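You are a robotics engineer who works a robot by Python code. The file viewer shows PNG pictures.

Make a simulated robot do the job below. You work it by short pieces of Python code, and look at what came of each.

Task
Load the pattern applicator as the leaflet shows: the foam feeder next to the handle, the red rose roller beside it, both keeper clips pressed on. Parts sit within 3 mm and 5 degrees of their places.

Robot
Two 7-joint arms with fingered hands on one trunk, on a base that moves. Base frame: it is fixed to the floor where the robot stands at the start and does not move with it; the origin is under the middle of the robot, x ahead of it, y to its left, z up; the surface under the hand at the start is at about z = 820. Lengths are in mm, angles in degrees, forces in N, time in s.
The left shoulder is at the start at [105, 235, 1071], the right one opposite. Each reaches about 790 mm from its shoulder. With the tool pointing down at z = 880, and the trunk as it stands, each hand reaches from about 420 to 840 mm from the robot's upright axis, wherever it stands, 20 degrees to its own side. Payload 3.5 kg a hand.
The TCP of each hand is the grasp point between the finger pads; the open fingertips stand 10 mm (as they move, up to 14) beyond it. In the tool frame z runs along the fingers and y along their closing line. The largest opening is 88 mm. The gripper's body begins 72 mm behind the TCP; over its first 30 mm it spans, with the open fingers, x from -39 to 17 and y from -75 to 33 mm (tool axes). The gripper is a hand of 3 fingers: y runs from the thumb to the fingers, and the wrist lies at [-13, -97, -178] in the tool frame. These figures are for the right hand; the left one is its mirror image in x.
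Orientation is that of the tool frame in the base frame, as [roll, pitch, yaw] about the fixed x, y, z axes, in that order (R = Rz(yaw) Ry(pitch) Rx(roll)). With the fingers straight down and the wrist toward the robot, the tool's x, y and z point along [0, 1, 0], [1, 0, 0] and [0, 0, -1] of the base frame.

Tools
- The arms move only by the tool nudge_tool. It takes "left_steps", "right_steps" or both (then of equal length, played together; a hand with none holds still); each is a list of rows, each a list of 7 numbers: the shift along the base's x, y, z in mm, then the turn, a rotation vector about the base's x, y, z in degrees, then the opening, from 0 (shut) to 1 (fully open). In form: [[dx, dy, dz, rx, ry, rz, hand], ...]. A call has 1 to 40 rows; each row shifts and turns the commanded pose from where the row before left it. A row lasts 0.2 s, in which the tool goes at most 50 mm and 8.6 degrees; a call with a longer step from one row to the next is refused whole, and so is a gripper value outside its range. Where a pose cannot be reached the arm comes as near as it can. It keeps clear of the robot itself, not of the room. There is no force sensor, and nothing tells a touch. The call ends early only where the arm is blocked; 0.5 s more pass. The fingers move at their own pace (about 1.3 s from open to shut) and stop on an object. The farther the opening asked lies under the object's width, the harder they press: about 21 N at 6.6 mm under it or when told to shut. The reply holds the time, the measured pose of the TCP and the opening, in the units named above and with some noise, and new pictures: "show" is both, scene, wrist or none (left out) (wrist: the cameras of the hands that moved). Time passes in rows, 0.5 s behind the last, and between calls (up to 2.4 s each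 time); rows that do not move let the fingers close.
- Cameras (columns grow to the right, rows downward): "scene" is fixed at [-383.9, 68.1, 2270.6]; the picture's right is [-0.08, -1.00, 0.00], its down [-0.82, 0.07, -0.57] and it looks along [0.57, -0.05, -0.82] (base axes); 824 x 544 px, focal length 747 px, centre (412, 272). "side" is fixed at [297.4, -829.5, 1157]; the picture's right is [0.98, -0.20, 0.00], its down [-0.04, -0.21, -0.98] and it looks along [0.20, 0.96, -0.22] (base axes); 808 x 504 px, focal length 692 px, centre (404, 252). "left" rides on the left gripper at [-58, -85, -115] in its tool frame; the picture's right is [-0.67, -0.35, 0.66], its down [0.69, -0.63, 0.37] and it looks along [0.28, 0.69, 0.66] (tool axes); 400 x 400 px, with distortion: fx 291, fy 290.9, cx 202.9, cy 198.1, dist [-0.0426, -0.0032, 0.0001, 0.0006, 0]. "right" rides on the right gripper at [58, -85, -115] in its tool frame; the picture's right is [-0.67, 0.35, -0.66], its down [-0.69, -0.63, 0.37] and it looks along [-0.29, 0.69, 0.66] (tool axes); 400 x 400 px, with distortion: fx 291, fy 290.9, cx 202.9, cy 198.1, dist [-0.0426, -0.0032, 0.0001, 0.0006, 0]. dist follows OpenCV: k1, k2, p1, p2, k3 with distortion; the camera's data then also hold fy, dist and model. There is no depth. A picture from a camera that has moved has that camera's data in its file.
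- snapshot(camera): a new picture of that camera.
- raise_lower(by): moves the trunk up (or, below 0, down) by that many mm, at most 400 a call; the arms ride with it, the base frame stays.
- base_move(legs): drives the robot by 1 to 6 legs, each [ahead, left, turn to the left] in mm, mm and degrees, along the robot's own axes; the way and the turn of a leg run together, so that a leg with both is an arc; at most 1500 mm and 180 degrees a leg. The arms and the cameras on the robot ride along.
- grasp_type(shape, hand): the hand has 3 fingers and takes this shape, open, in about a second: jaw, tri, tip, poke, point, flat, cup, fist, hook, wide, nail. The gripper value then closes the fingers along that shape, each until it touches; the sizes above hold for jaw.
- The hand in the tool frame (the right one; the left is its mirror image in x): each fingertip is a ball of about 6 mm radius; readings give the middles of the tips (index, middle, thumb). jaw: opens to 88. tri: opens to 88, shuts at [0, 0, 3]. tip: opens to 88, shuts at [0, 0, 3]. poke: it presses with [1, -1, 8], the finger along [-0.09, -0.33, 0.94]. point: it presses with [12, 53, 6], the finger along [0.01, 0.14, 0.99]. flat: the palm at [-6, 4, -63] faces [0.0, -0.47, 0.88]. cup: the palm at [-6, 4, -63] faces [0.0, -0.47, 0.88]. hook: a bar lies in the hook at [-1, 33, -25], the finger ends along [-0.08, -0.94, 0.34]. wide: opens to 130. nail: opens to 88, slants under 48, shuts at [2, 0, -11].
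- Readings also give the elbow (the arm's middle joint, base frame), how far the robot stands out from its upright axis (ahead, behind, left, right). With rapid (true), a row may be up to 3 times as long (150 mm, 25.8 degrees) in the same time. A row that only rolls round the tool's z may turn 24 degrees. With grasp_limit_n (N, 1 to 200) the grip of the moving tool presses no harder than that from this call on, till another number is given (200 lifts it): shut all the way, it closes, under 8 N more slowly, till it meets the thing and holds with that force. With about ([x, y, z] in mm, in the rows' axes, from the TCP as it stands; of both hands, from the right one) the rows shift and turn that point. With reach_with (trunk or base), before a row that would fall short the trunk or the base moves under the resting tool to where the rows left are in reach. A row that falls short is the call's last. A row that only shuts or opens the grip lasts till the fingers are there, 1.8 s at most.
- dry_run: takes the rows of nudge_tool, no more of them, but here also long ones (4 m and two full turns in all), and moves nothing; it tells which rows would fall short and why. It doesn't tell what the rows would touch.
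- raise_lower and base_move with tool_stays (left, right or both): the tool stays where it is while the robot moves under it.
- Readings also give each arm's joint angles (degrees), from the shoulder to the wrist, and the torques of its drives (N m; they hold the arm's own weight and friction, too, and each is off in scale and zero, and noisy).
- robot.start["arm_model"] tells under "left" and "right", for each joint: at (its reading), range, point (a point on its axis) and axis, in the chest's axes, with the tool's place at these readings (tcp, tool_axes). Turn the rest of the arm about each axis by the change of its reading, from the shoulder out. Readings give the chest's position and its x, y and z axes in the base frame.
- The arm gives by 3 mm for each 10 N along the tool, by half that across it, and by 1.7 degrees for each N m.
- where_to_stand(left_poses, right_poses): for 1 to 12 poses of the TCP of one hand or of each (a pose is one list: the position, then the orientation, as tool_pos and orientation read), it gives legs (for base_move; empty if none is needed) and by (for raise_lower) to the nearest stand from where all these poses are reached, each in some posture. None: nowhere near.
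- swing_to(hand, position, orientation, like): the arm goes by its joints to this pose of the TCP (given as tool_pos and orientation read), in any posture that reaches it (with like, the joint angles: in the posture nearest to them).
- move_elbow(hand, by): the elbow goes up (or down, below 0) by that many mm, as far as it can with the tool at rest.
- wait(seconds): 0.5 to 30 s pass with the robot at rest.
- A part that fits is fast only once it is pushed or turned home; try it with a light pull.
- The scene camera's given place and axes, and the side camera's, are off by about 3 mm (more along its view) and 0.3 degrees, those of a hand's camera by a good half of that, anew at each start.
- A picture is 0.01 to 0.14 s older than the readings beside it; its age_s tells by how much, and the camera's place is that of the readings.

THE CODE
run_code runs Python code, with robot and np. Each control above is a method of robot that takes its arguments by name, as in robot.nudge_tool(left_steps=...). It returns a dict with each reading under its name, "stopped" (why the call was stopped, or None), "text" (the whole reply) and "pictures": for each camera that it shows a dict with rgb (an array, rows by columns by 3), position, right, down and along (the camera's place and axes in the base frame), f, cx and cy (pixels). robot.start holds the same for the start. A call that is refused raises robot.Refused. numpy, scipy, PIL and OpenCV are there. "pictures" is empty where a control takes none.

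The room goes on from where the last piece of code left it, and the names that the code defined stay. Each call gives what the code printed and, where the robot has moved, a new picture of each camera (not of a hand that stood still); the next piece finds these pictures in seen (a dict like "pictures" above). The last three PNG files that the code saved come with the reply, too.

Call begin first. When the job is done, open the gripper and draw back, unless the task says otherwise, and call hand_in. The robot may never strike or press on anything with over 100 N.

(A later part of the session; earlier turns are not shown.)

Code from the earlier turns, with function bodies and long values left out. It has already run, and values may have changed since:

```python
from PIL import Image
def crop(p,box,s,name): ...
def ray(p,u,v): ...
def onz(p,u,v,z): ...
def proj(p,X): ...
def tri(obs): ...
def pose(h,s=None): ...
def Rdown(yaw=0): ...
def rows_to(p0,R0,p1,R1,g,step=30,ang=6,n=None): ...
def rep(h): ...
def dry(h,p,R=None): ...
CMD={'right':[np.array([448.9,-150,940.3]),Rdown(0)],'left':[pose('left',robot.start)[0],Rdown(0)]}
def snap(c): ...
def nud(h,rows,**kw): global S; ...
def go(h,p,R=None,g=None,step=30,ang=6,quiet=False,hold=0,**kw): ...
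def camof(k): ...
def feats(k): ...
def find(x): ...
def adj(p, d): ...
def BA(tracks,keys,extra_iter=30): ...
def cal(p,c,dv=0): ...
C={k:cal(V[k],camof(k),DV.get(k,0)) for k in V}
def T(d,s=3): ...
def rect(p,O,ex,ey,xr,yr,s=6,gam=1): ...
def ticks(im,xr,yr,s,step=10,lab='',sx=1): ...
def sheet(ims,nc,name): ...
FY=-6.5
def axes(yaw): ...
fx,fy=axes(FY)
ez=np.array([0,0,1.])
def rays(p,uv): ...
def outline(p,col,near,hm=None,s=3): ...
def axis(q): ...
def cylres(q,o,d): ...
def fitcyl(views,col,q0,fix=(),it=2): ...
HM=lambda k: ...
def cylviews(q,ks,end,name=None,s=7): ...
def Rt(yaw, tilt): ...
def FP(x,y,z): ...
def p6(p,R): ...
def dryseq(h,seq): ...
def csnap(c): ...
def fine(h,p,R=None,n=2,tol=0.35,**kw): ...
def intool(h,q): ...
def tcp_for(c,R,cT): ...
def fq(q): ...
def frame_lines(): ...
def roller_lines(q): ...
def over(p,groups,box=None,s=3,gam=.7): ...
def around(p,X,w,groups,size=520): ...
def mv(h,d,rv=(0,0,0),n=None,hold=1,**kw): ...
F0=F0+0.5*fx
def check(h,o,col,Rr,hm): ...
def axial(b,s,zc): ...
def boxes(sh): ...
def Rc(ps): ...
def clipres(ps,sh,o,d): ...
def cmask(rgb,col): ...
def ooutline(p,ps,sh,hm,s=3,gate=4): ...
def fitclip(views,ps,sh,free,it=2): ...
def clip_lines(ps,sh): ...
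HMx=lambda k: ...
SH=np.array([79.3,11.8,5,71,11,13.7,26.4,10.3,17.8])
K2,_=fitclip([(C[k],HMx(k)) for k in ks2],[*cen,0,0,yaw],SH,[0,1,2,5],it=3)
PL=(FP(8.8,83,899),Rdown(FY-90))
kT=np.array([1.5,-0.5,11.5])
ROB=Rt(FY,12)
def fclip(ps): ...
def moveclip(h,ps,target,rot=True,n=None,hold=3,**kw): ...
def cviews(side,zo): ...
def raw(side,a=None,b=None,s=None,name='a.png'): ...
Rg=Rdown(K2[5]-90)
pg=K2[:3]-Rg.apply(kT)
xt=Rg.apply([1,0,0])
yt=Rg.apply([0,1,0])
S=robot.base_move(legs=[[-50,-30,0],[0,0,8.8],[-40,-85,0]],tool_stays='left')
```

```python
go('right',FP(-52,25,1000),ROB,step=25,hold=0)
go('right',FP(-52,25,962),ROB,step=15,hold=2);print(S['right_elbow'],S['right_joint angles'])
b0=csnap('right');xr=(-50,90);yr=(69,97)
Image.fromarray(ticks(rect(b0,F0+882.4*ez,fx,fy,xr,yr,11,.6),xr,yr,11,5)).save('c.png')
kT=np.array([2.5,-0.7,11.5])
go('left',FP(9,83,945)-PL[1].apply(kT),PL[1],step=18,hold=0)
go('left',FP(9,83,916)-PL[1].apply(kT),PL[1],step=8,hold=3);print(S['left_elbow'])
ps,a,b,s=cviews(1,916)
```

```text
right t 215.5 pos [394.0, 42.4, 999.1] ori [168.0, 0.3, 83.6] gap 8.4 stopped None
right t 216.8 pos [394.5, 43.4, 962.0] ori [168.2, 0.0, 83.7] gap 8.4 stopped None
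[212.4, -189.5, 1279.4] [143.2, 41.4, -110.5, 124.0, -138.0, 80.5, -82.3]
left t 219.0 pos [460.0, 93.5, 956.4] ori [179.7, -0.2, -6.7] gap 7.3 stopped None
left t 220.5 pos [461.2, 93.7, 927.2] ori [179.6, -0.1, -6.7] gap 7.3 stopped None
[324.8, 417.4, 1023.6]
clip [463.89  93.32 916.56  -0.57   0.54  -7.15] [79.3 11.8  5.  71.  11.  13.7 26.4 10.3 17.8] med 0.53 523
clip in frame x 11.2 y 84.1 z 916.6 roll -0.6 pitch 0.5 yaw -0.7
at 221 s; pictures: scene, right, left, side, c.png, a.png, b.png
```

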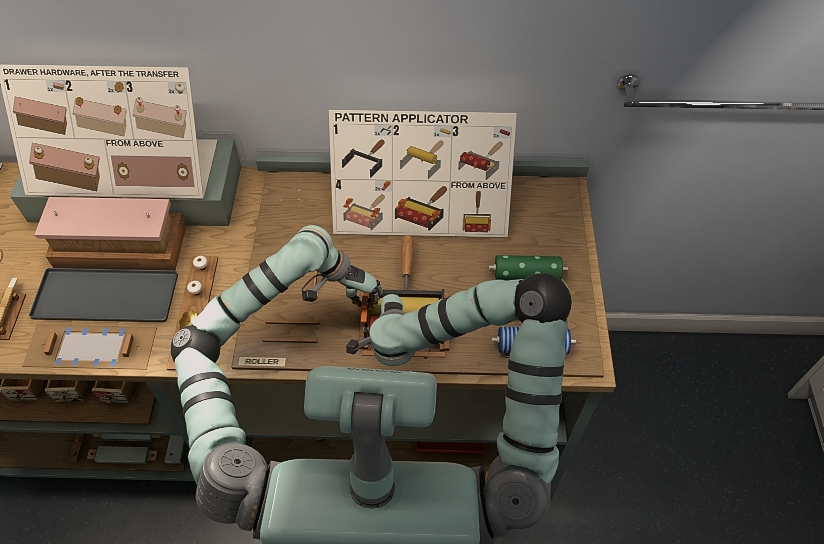

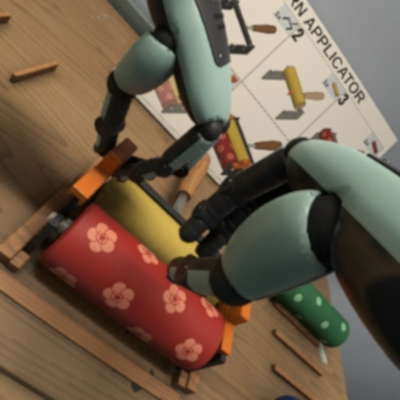

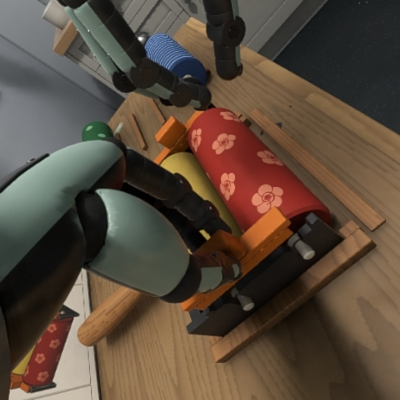

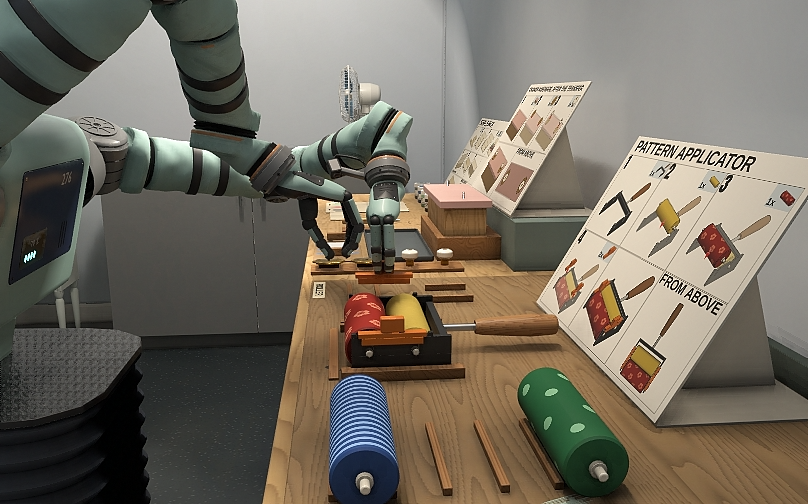

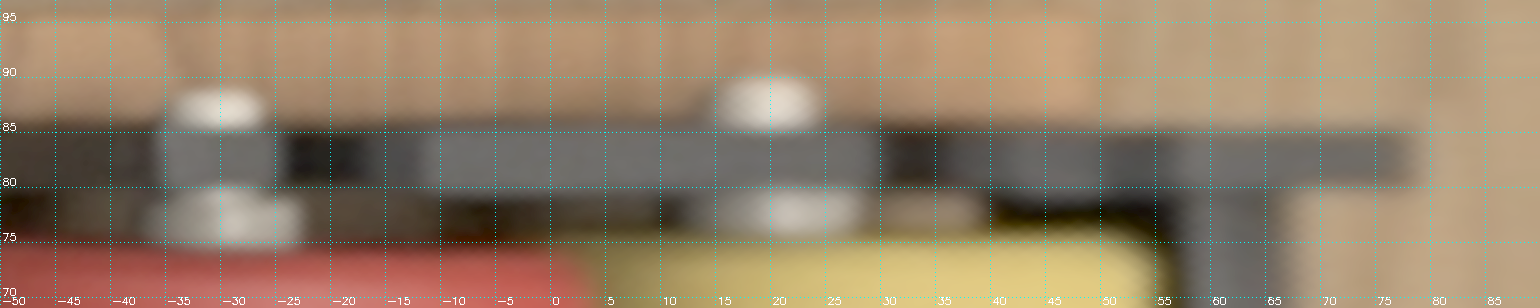

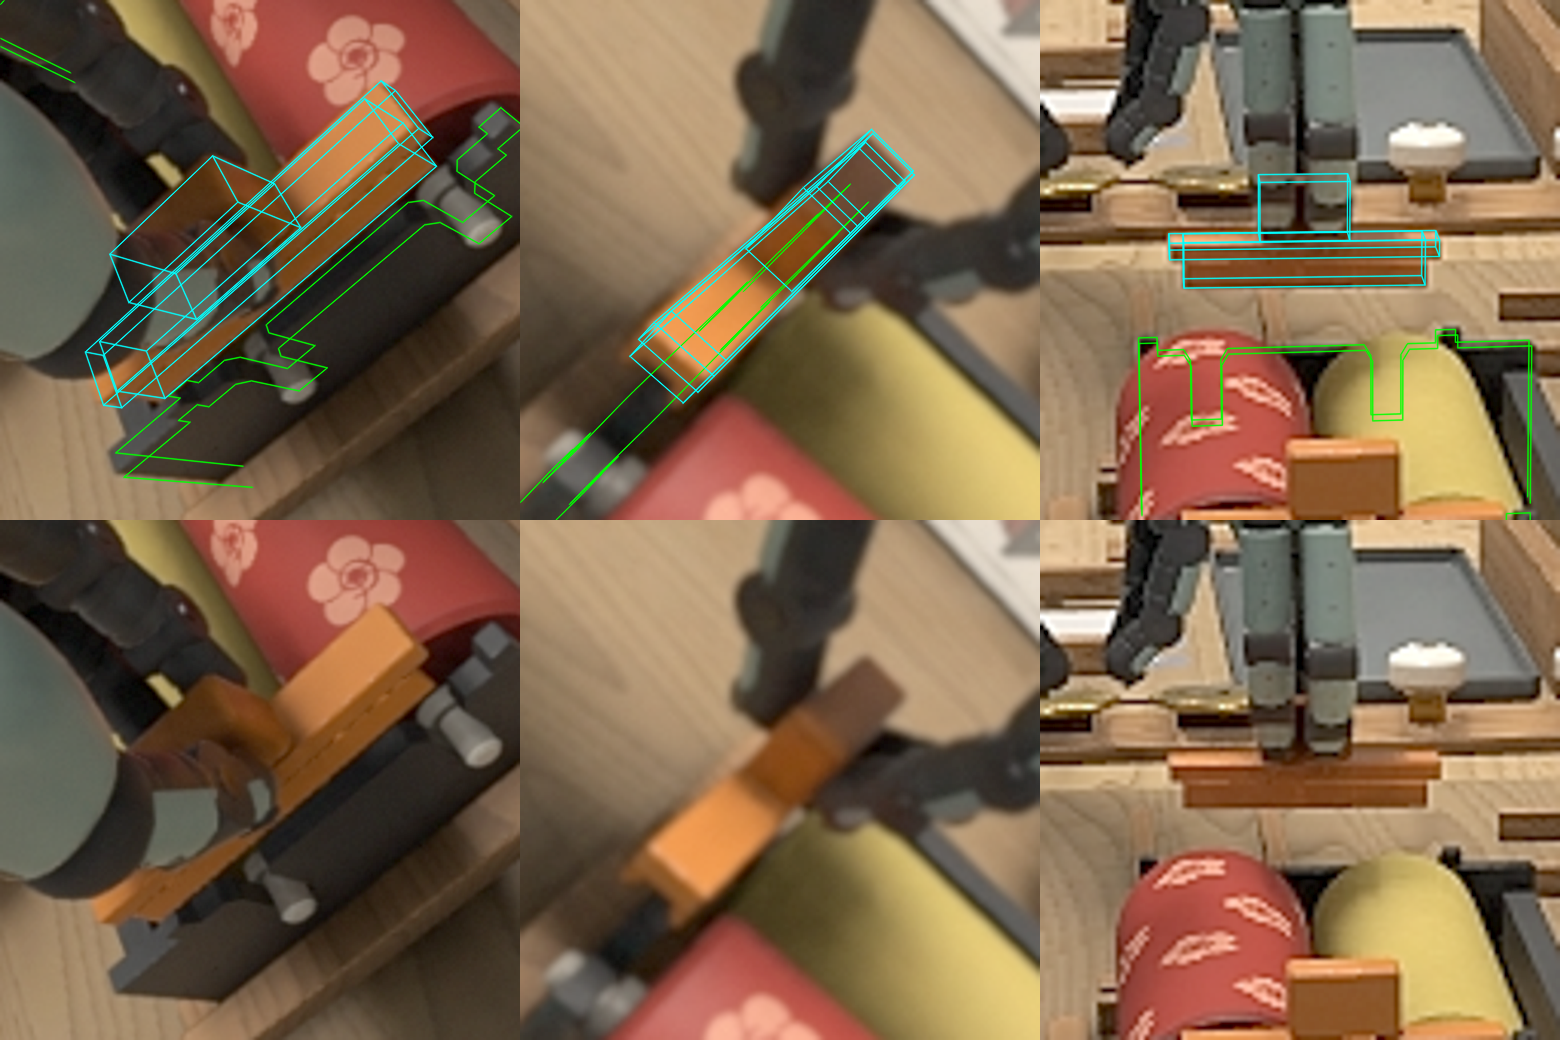

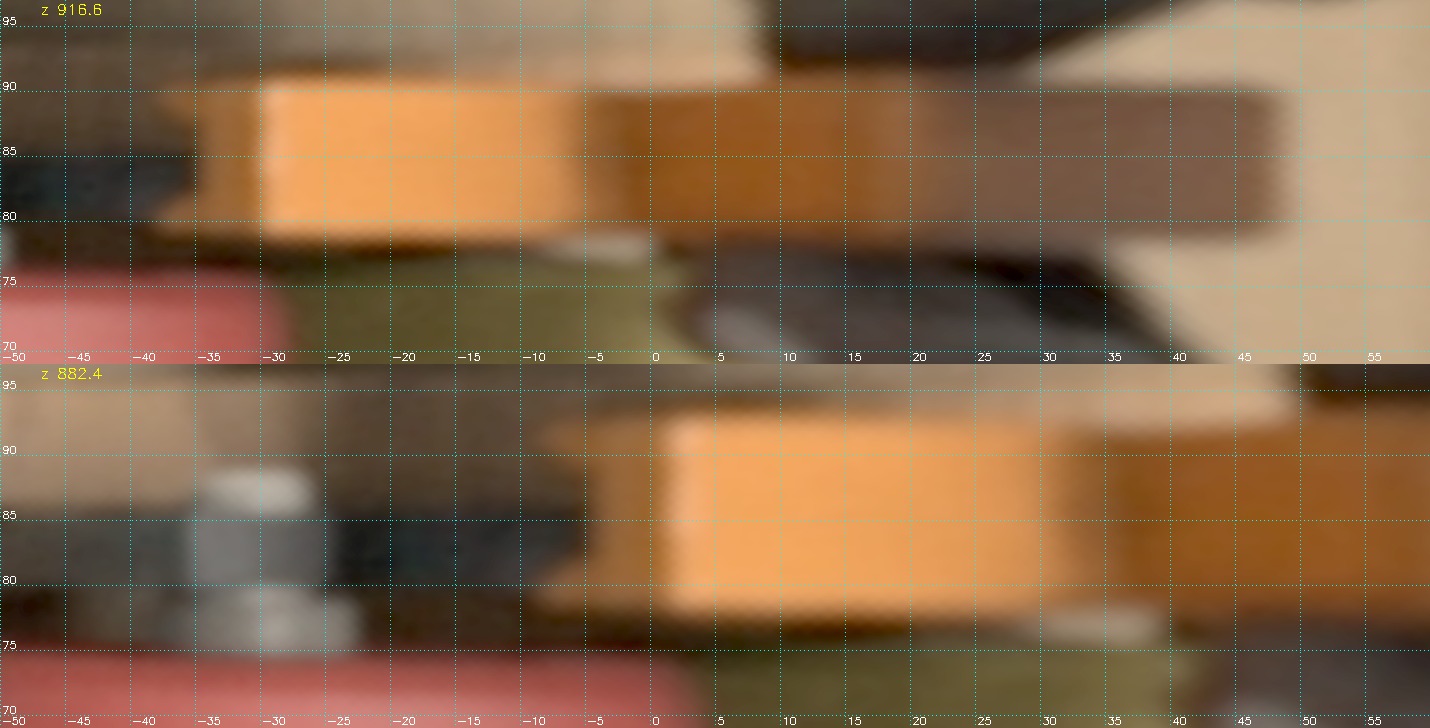

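```python
mv('left',-1.5*fx-2.0*fy-15*ez,rv=0.5*ez,n=5,hold=3)
ps,a,b,s=cviews(1,901)
xr=(-45,62);yr=(872,922)
Image.fromarray(ticks(rect(s,F0+(80)*fy,fx,ez,xr,yr,14,.7),xr,yr,14,5)).save('c.png')
```

```text
left t 222.2 pos [458.8, 90.9, 913.6] ori [-179.9, -0.2, -6.2] gap 7.3 stopped None
clip [463.24  91.88 902.23   1.03   1.37  -6.71] [79.3 11.8  5.  71.  11.  13.7 26.4 10.3 17.8] med 0.5 427
clip in frame x 10.7 y 82.6 z 902.2 roll 1.0 pitch 1.4 yaw -0.2
at 222 s; pictures: scene, left, side, a.png, b.png, c.png
```

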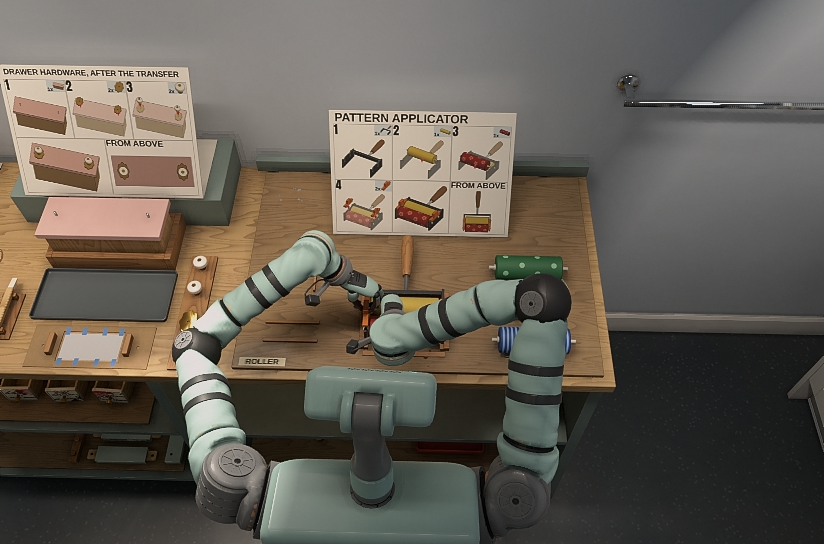

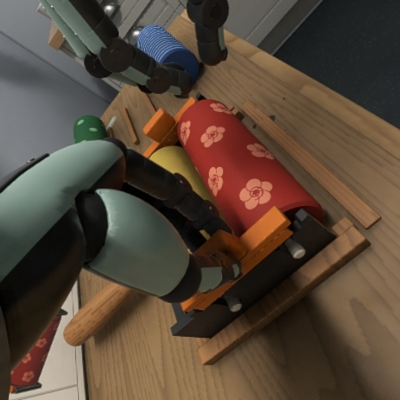

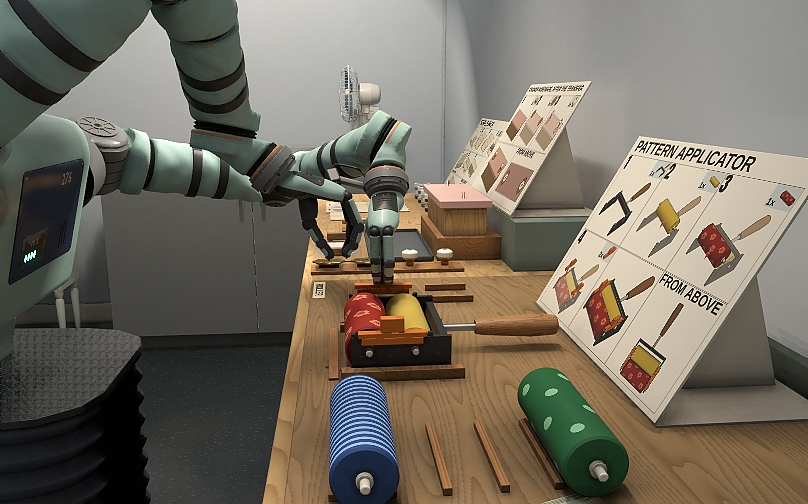

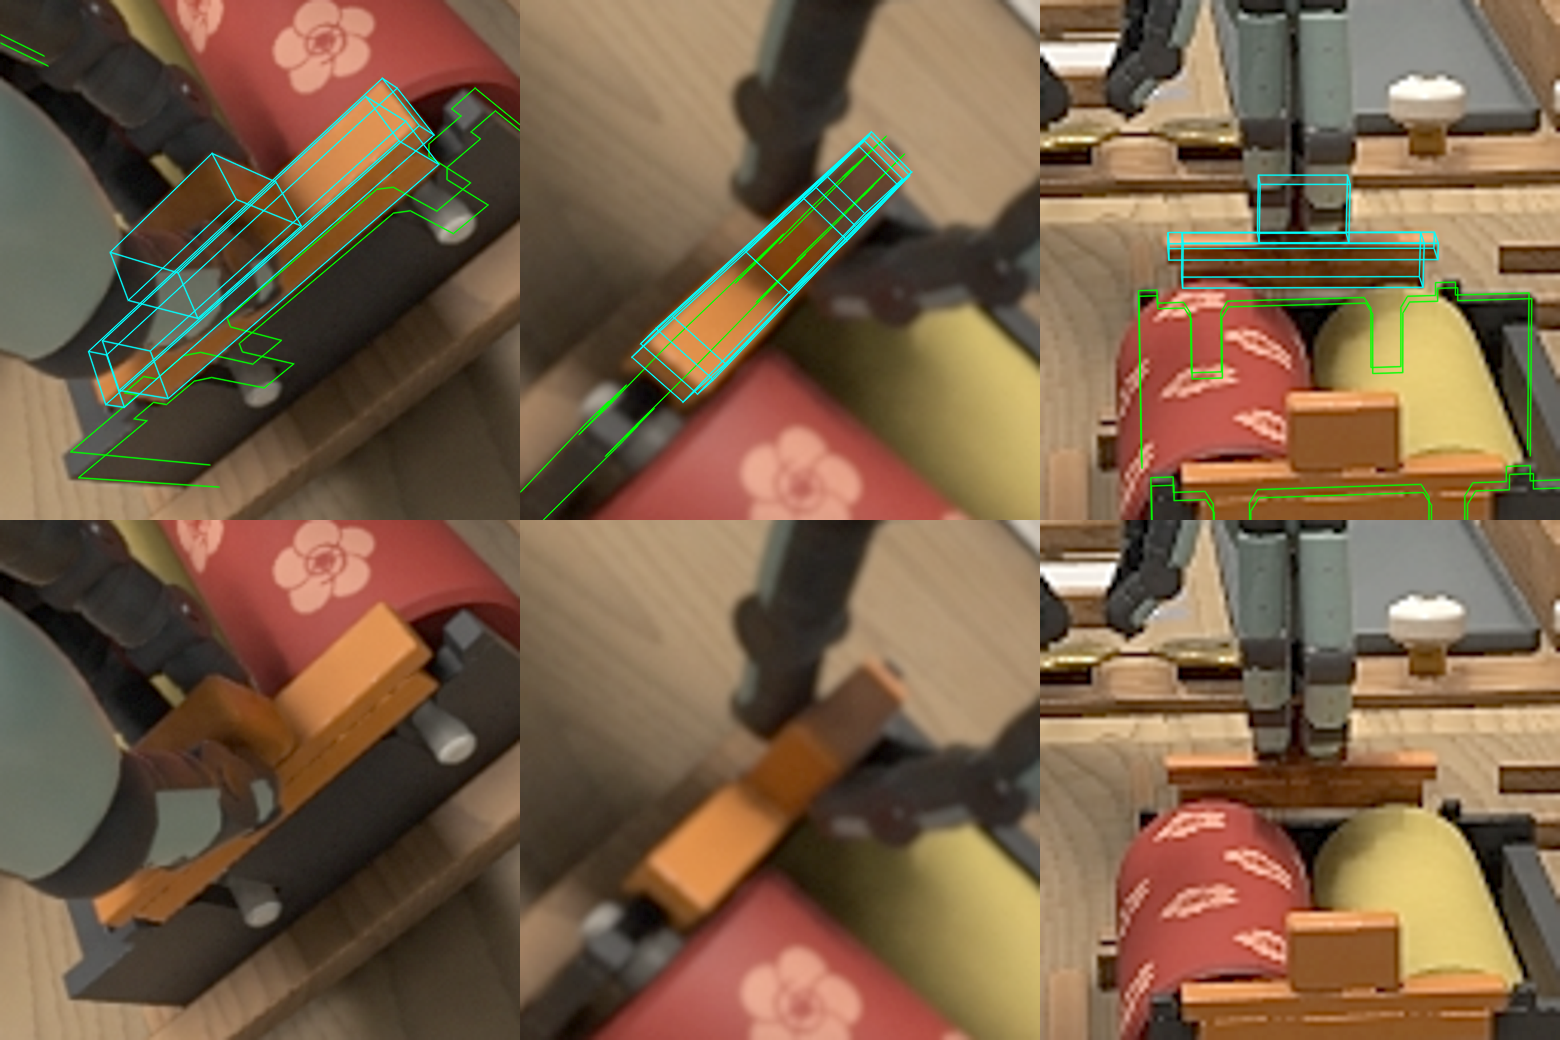

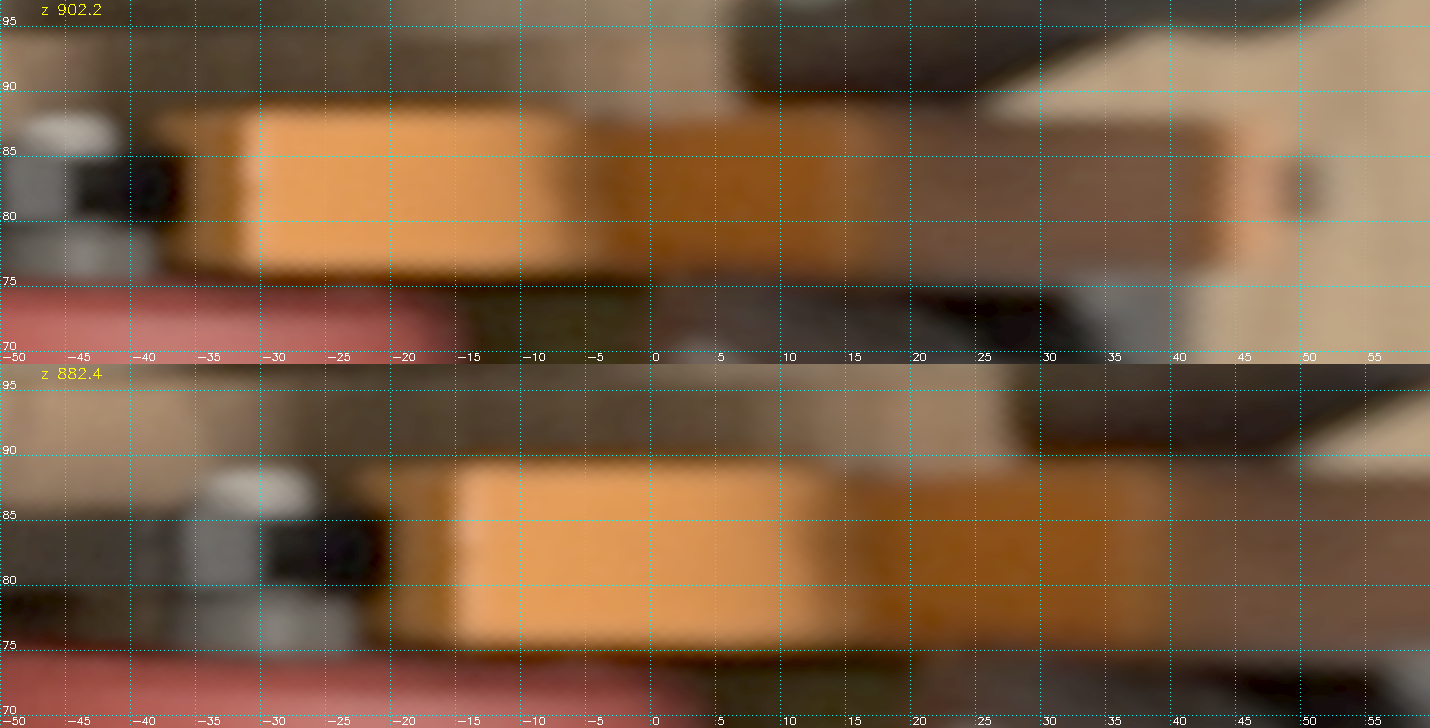

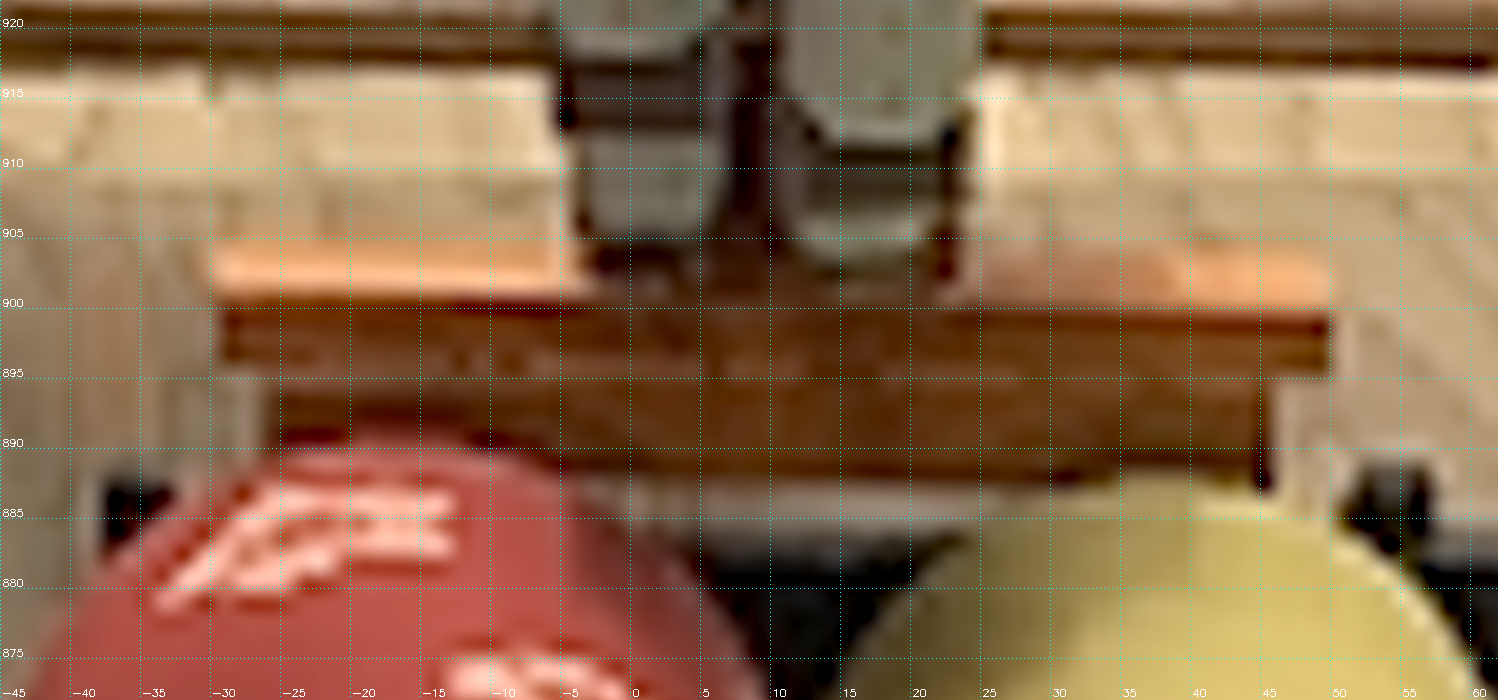

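```python
def raw2(name='a.png'):
    a=csnap('left');b=csnap('right');s=csnap('side');o=FP(9,83,885)
    xr=(-45,62);yr=(850,905)
    sd=ticks(rect(a,F0+(88.8)*fy,fx,ez,xr,yr,7,.6),xr,yr,7,5)
    yr=(865,920);s2=ticks(rect(s,F0+(80)*fy,fx,ez,xr,yr,7,.7),xr,yr,7,5)
    top=np.hstack([around(a,o,190,[],749),around(b,o,130,[],749)]);bot=np.hstack([sd,s2])
    w=min(top.shape[1],bot.shape[1]);Image.fromarray(np.vstack([top[:,:w],bot[:,:w]])).save(name)
mv('left',0.3*fy-0.7*fx-8*ez,n=6,hold=2);print(S['left_fingertips'],S['left_joint torques'])
raw2()
```

```text
left t 223.9 pos [457.9, 91.7, 905.5] ori [-179.9, -0.2, -6.2] gap 7.4 stopped None
[[-5.6, 8.8, 3.2], [9.6, 9.2, 2.7], [0.8, -11.4, 1.8]] [12.25, 3.57, 5.32, 1.35, 0.23, 0.25, 0.22]
at 224 s; pictures: scene, left, side, a.png
```

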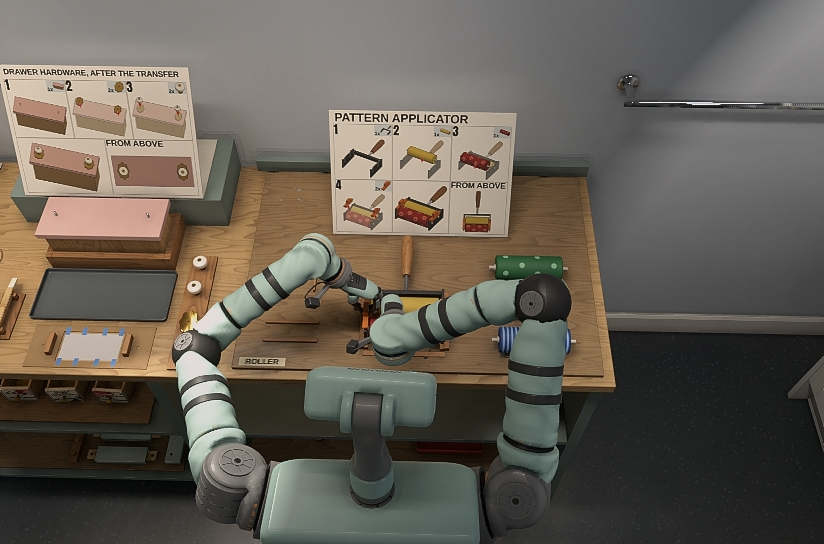

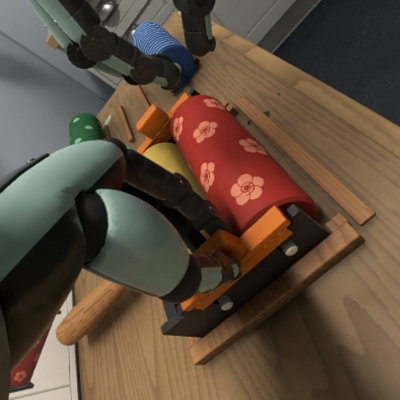

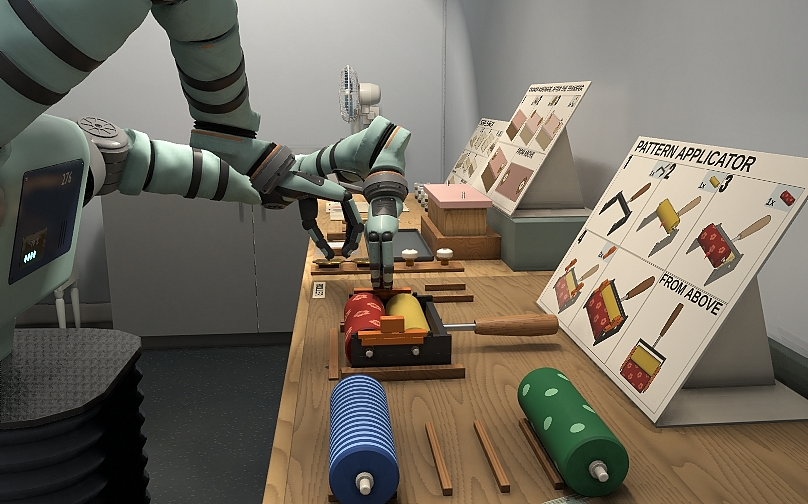

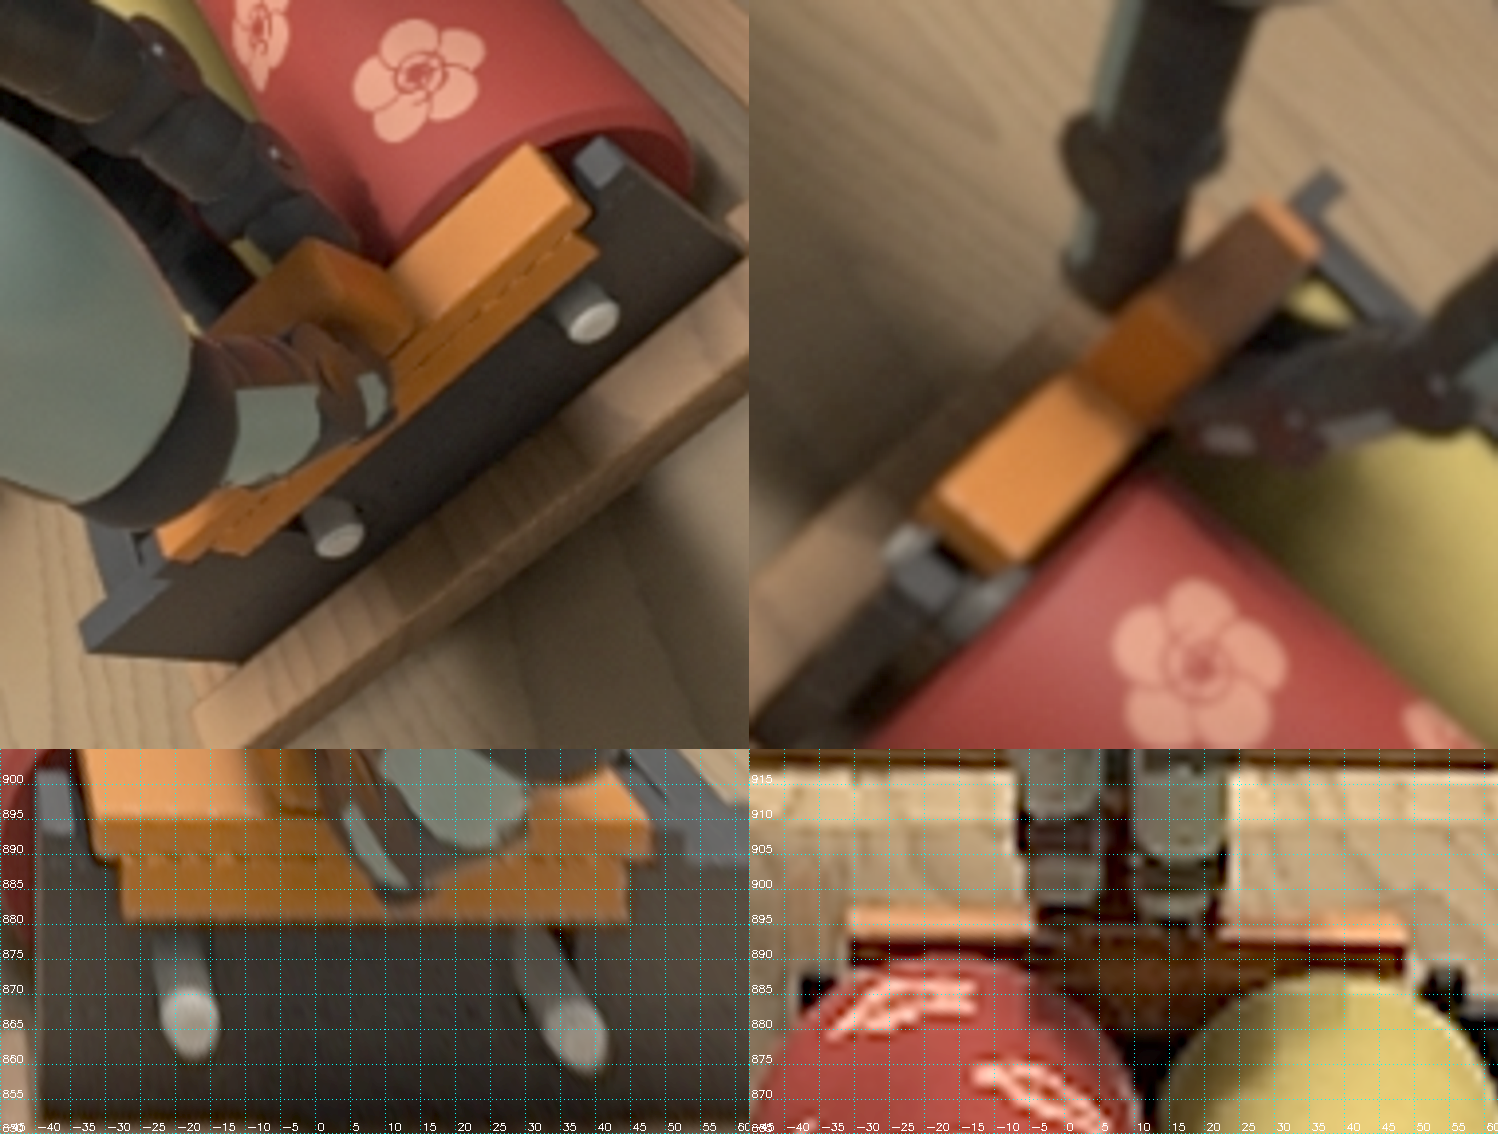

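```python
mv('left',1.1*fx-3*ez,n=3,hold=1);print(S['left_joint torques'])
mv('left',-3*ez,n=3,hold=2);print(S['left_fingertips'],S['left_joint torques'],CMD['left'][0])
raw2()
```

```text
left t 225.1 pos [457.2, 93.3, 901.1] ori [-179.9, -0.2, -6.2] gap 7.3 stopped None
[12.19, 3.73, 5.3, 1.47, 0.26, 0.24, 0.22]
left t 226.1 pos [458.5, 91.7, 899.0] ori [-179.9, -0.2, -6.2] gap 7.3 stopped None
[[-5.6, 8.8, 3.2], [9.6, 9.2, 2.7], [0.8, -11.4, 1.8]] [11.91, 3.76, 4.84, 1.06, 0.04, 0.15, 0.19] [457.75  90.51 898.5 ]
at 226 s; pictures: scene, left, side, a.png
```

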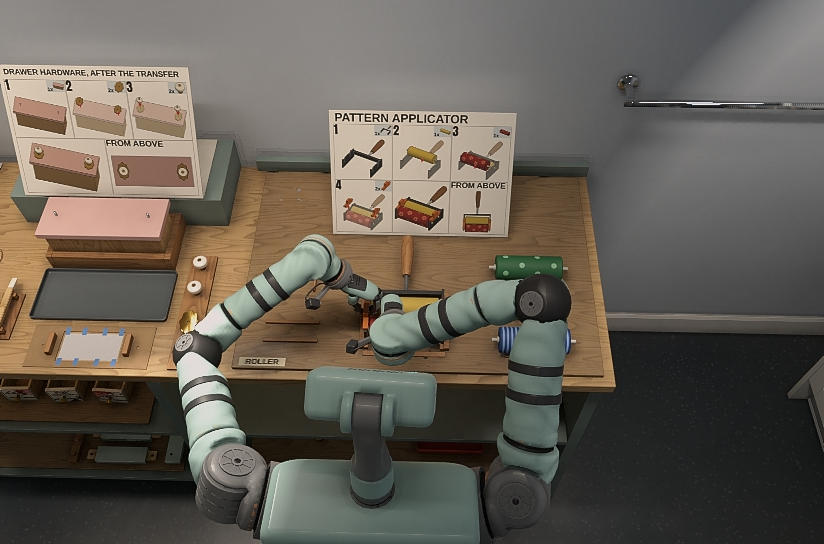

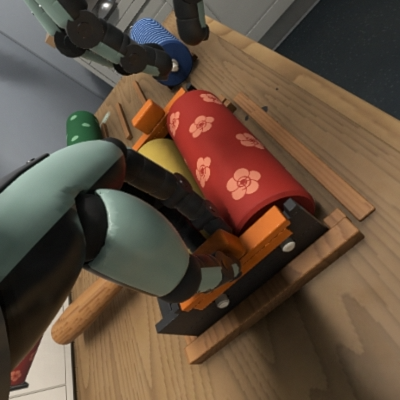

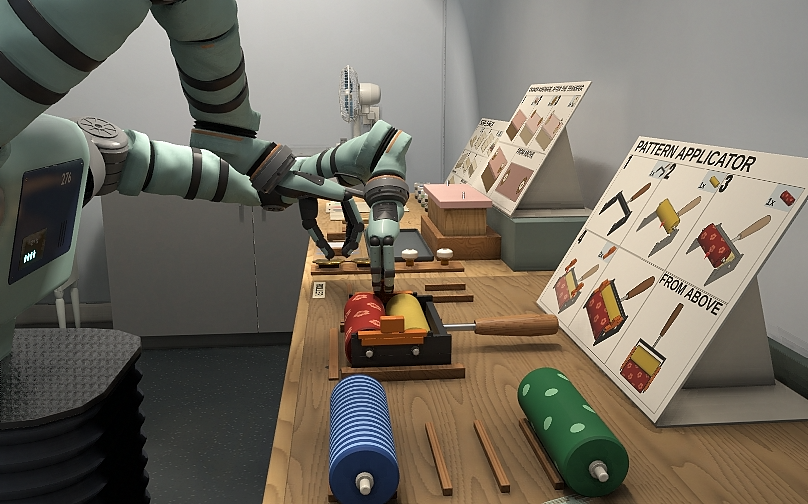

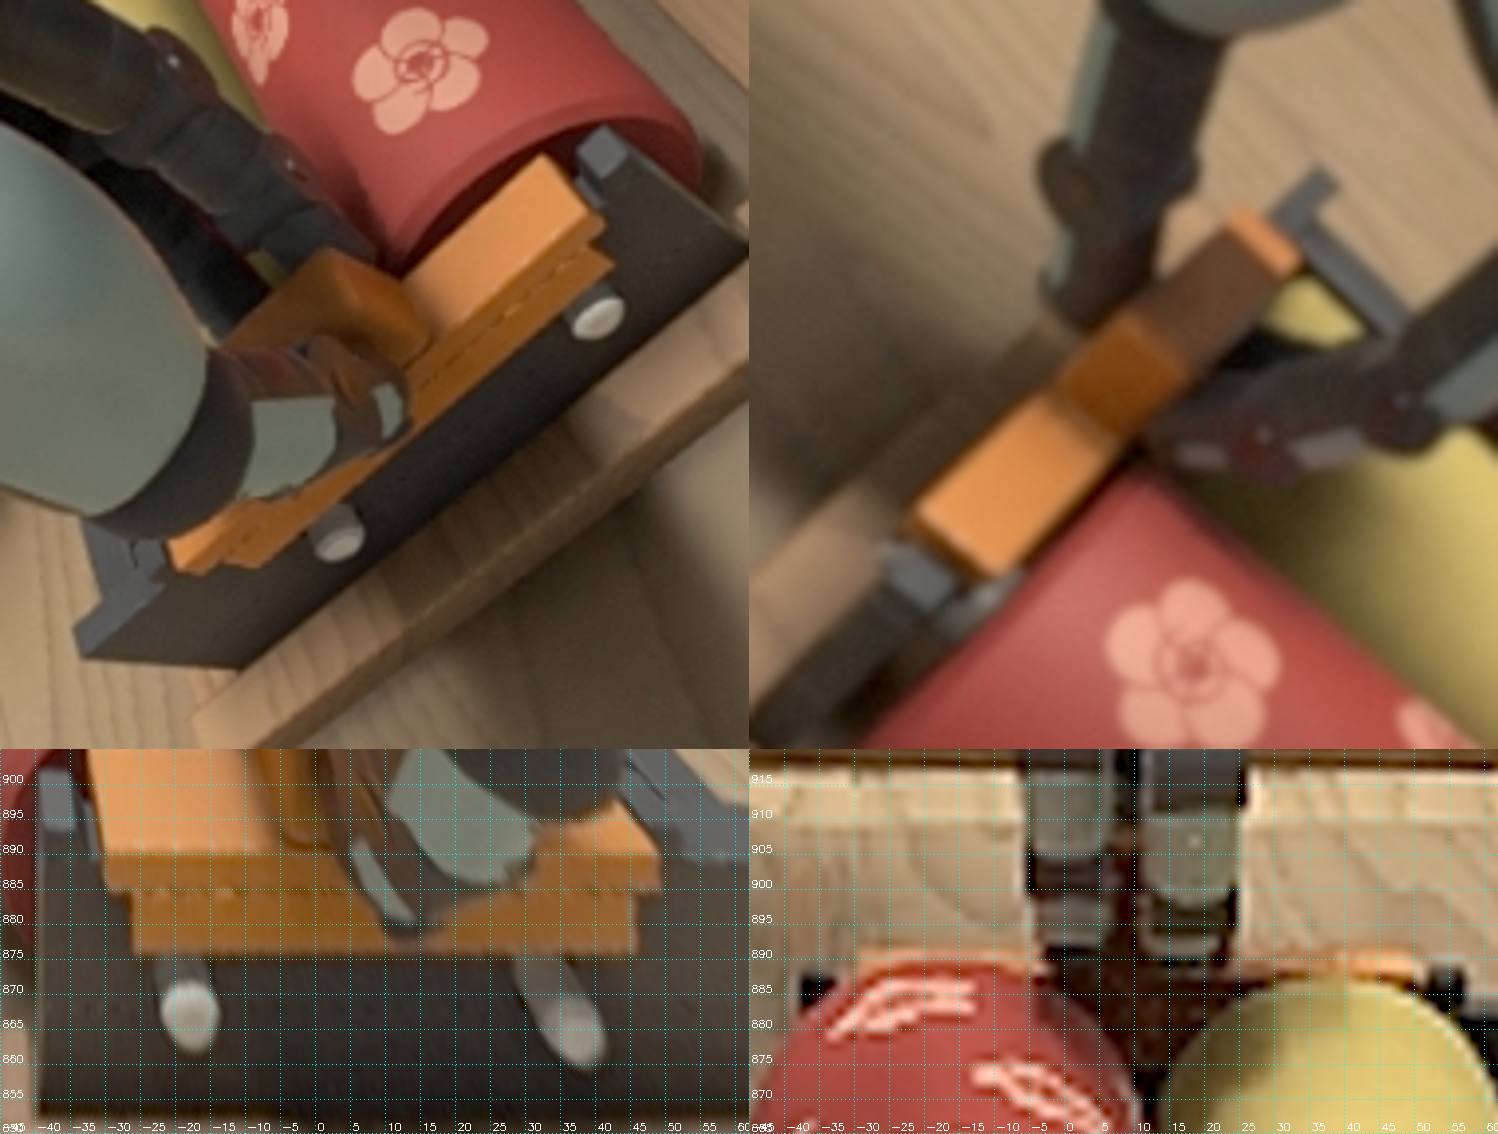

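```python
for d in(2,2,2,2,1.5):
    mv('left',-d*ez,n=1,hold=1,grasp_limit_n=14);print(S['left_joint torques'],CMD['left'][0][2],S['left_fingertips'])
s0=csnap('side');a0=csnap('left')
mv('left',[0,0,898.5-CMD['left'][0][2]],n=4,hold=1,grasp_limit_n=9);print(S['left_joint torques'])
s1=csnap('side');a1=csnap('left')
mv('left',[0,0,4],n=3,hold=2);print(S['left_joint torques'],CMD['left'][0][2])
s2=csnap('side');a2=csnap('left')
mv('left',[0,0,-5.5],n=4,hold=2);print(S['left_joint torques'])
xr=(-45,85);yr=(850,905)
A=[]
for s,a in((s0,a0),(s1,a1),(s2,a2)):
    A+=[ticks(rect(s,F0+80*fy,fx,ez,xr,yr,6,.7),xr,yr,6,5),ticks(rect(a,F0+88.8*fy,fx,ez,xr,yr,6,.6),xr,yr,6,5)]
sheet(A,2,'b.png')
```

```text
left t 226.6 pos [458.7, 92.7, 899.6] ori [180.0, -0.2, -6.2] gap 6.8 stopped None
[10.31, 3.12, 3.71, 0.4, -0.25, -0.12, 0.1] 896.4999999999998 [[-4.3, 8.2, 2.3], [7.4, 9.2, 3.0], [-0.9, -10.5, 2.2]]
left t 227.1 pos [458.8, 92.7, 899.2] ori [180.0, -0.2, -6.2] gap 6.7 stopped None
[9.61, 3.13, 2.56, -0.06, -0.7, -0.31, 0.03] 894.4999999999998 [[-4.3, 8.2, 2.3], [7.4, 9.2, 3.0], [-0.9, -10.5, 2.2]]
left t 227.6 pos [459.3, 92.1, 898.0] ori [180.0, -0.2, -6.2] gap 6.8 stopped None
[7.62, 2.59, 1.22, 0.08, -0.51, -0.51, 0.1] 892.4999999999998 [[-4.3, 8.2, 2.3], [7.4, 9.2, 3.0], [-0.9, -10.5, 2.2]]
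left t 228.1 pos [459.4, 92.1, 897.5] ori [179.9, -0.2, -6.2] gap 7.2 stopped None
[6.33, 2.31, -0.04, -0.37, -0.8, -0.73, 0.04] 890.4999999999998 [[-4.3, 8.2, 2.3], [7.4, 9.2, 3.0], [-0.9, -10.5, 2.2]]
left t 228.8 pos [458.2, 93.1, 897.4] ori [179.9, -0.2, -6.1] gap 7.3 stopped None
[5.58, 1.78, -0.85, -0.47, -0.93, -0.67, 0.06] 888.9999999999998 [[-4.3, 8.2, 2.3], [9.1, 8.5, 2.9], [-0.1, -11.6, 2.1]]
left t 229.9 pos [460.6, 92.7, 897.6] ori [179.9, -0.2, -6.2] gap 7.2 stopped None
[11.95, 3.9, 5.33, 1.54, 0.04, 0.25, 0.2]
left t 231.1 pos [458.2, 91.7, 902.1] ori [179.9, -0.2, -6.2] gap 6.8 stopped None
[13.83, 4.34, 6.31, 1.79, 0.29, 0.32, 0.27] 902.4999999999999
left t 232.3 pos [459.1, 92.5, 898.3] ori [179.9, -0.2, -6.2] gap 7.7 stopped None
[11.82, 2.57, 4.23, 0.95, 0.17, 0.19, 0.18]
at 232 s; pictures: scene, side, b.png
```

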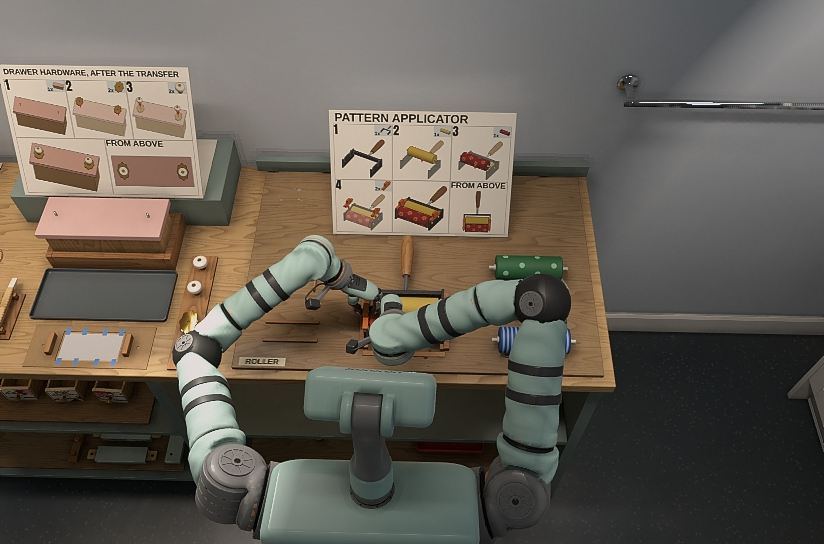

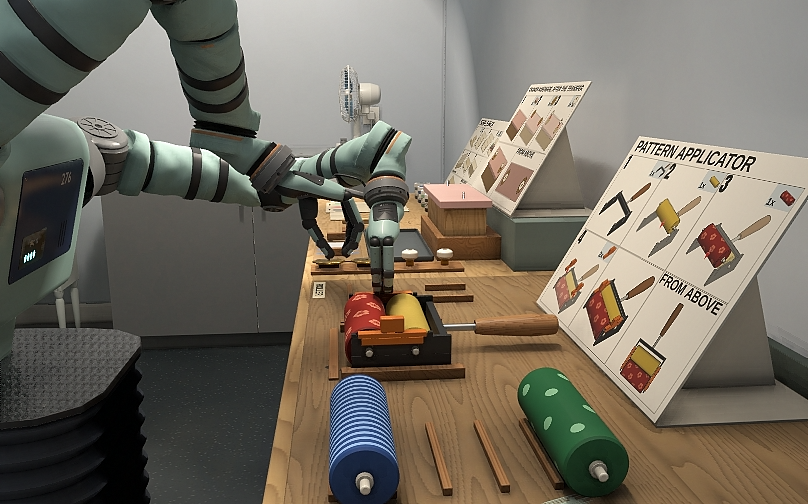

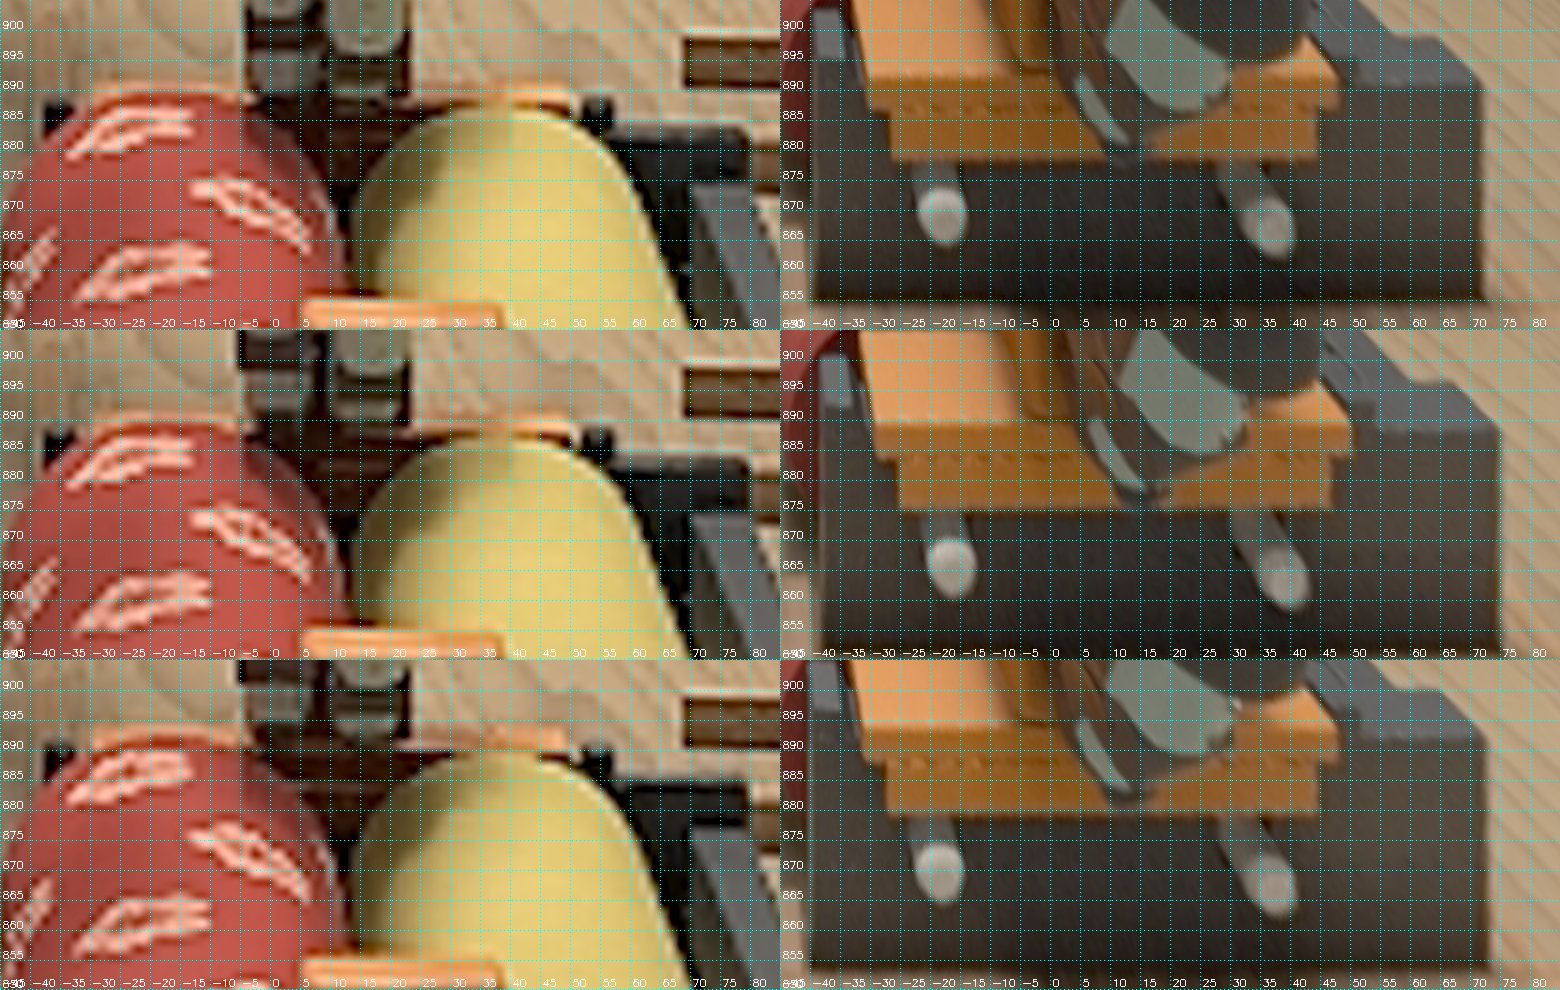

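```python
nud('left',[[0,0,0,0,0,0,0.25],[0,0,0,0,0,0,0.25]]);rep('left')
mv('left',[0,0,30],n=5,hold=0)
go('left',FP(20,150,965),PL[1],step=15,hold=2)
fa=csnap('left');fb=csnap('right')
go('right',FP(-45,-141,1000),Rdown(FY),step=25,hold=2);fc=csnap('right');fs=csnap('side')
KR=np.array([*FP(8.9,-83,887.6),0,0,FY]);KL=np.array([*FP(8.9,83,887.6),0,0,FY])
QRs=np.array([*FP(-18.2,0,864.5),FY,0,28,75]);QFs=np.array([*FP(35.6,0,864.5),FY,0,25,75])
G=[(clip_lines(KR,SH)+clip_lines(KL,SH),(0,255,255))]
sheet([around(fa,KL[:3],200,G,750),around(fb,KL[:3],140,G,750),around(fc,KR[:3],140,G,750),around(fs,FP(9,0,875),140,G,750)],2,'a.png')
sheet([around(fa,KL[:3],200,[],750),around(fb,KL[:3],140,[],750),around(fc,KR[:3],140,[],750),around(fs,FP(9,0,875),140,[],750)],2,'b.png')
```

```text
left t 233.8 pos [459.7, 90.4, 897.5] ori [179.9, -0.2, -6.2] gap 21.7 stopped None
left t 235.2 pos [458.7, 91.6, 926.7] ori [180.0, -0.2, -6.2] gap 21.7 stopped None
left t 237.0 pos [483.3, 160.0, 966.0] ori [179.8, -0.1, -6.7] gap 21.7 stopped None
right t 239.1 pos [382.2, -123.2, 1000.2] ori [179.8, -0.1, 83.7] gap 8.4 stopped None
at 239 s; pictures: scene, right, left, side, a.png, b.png
```

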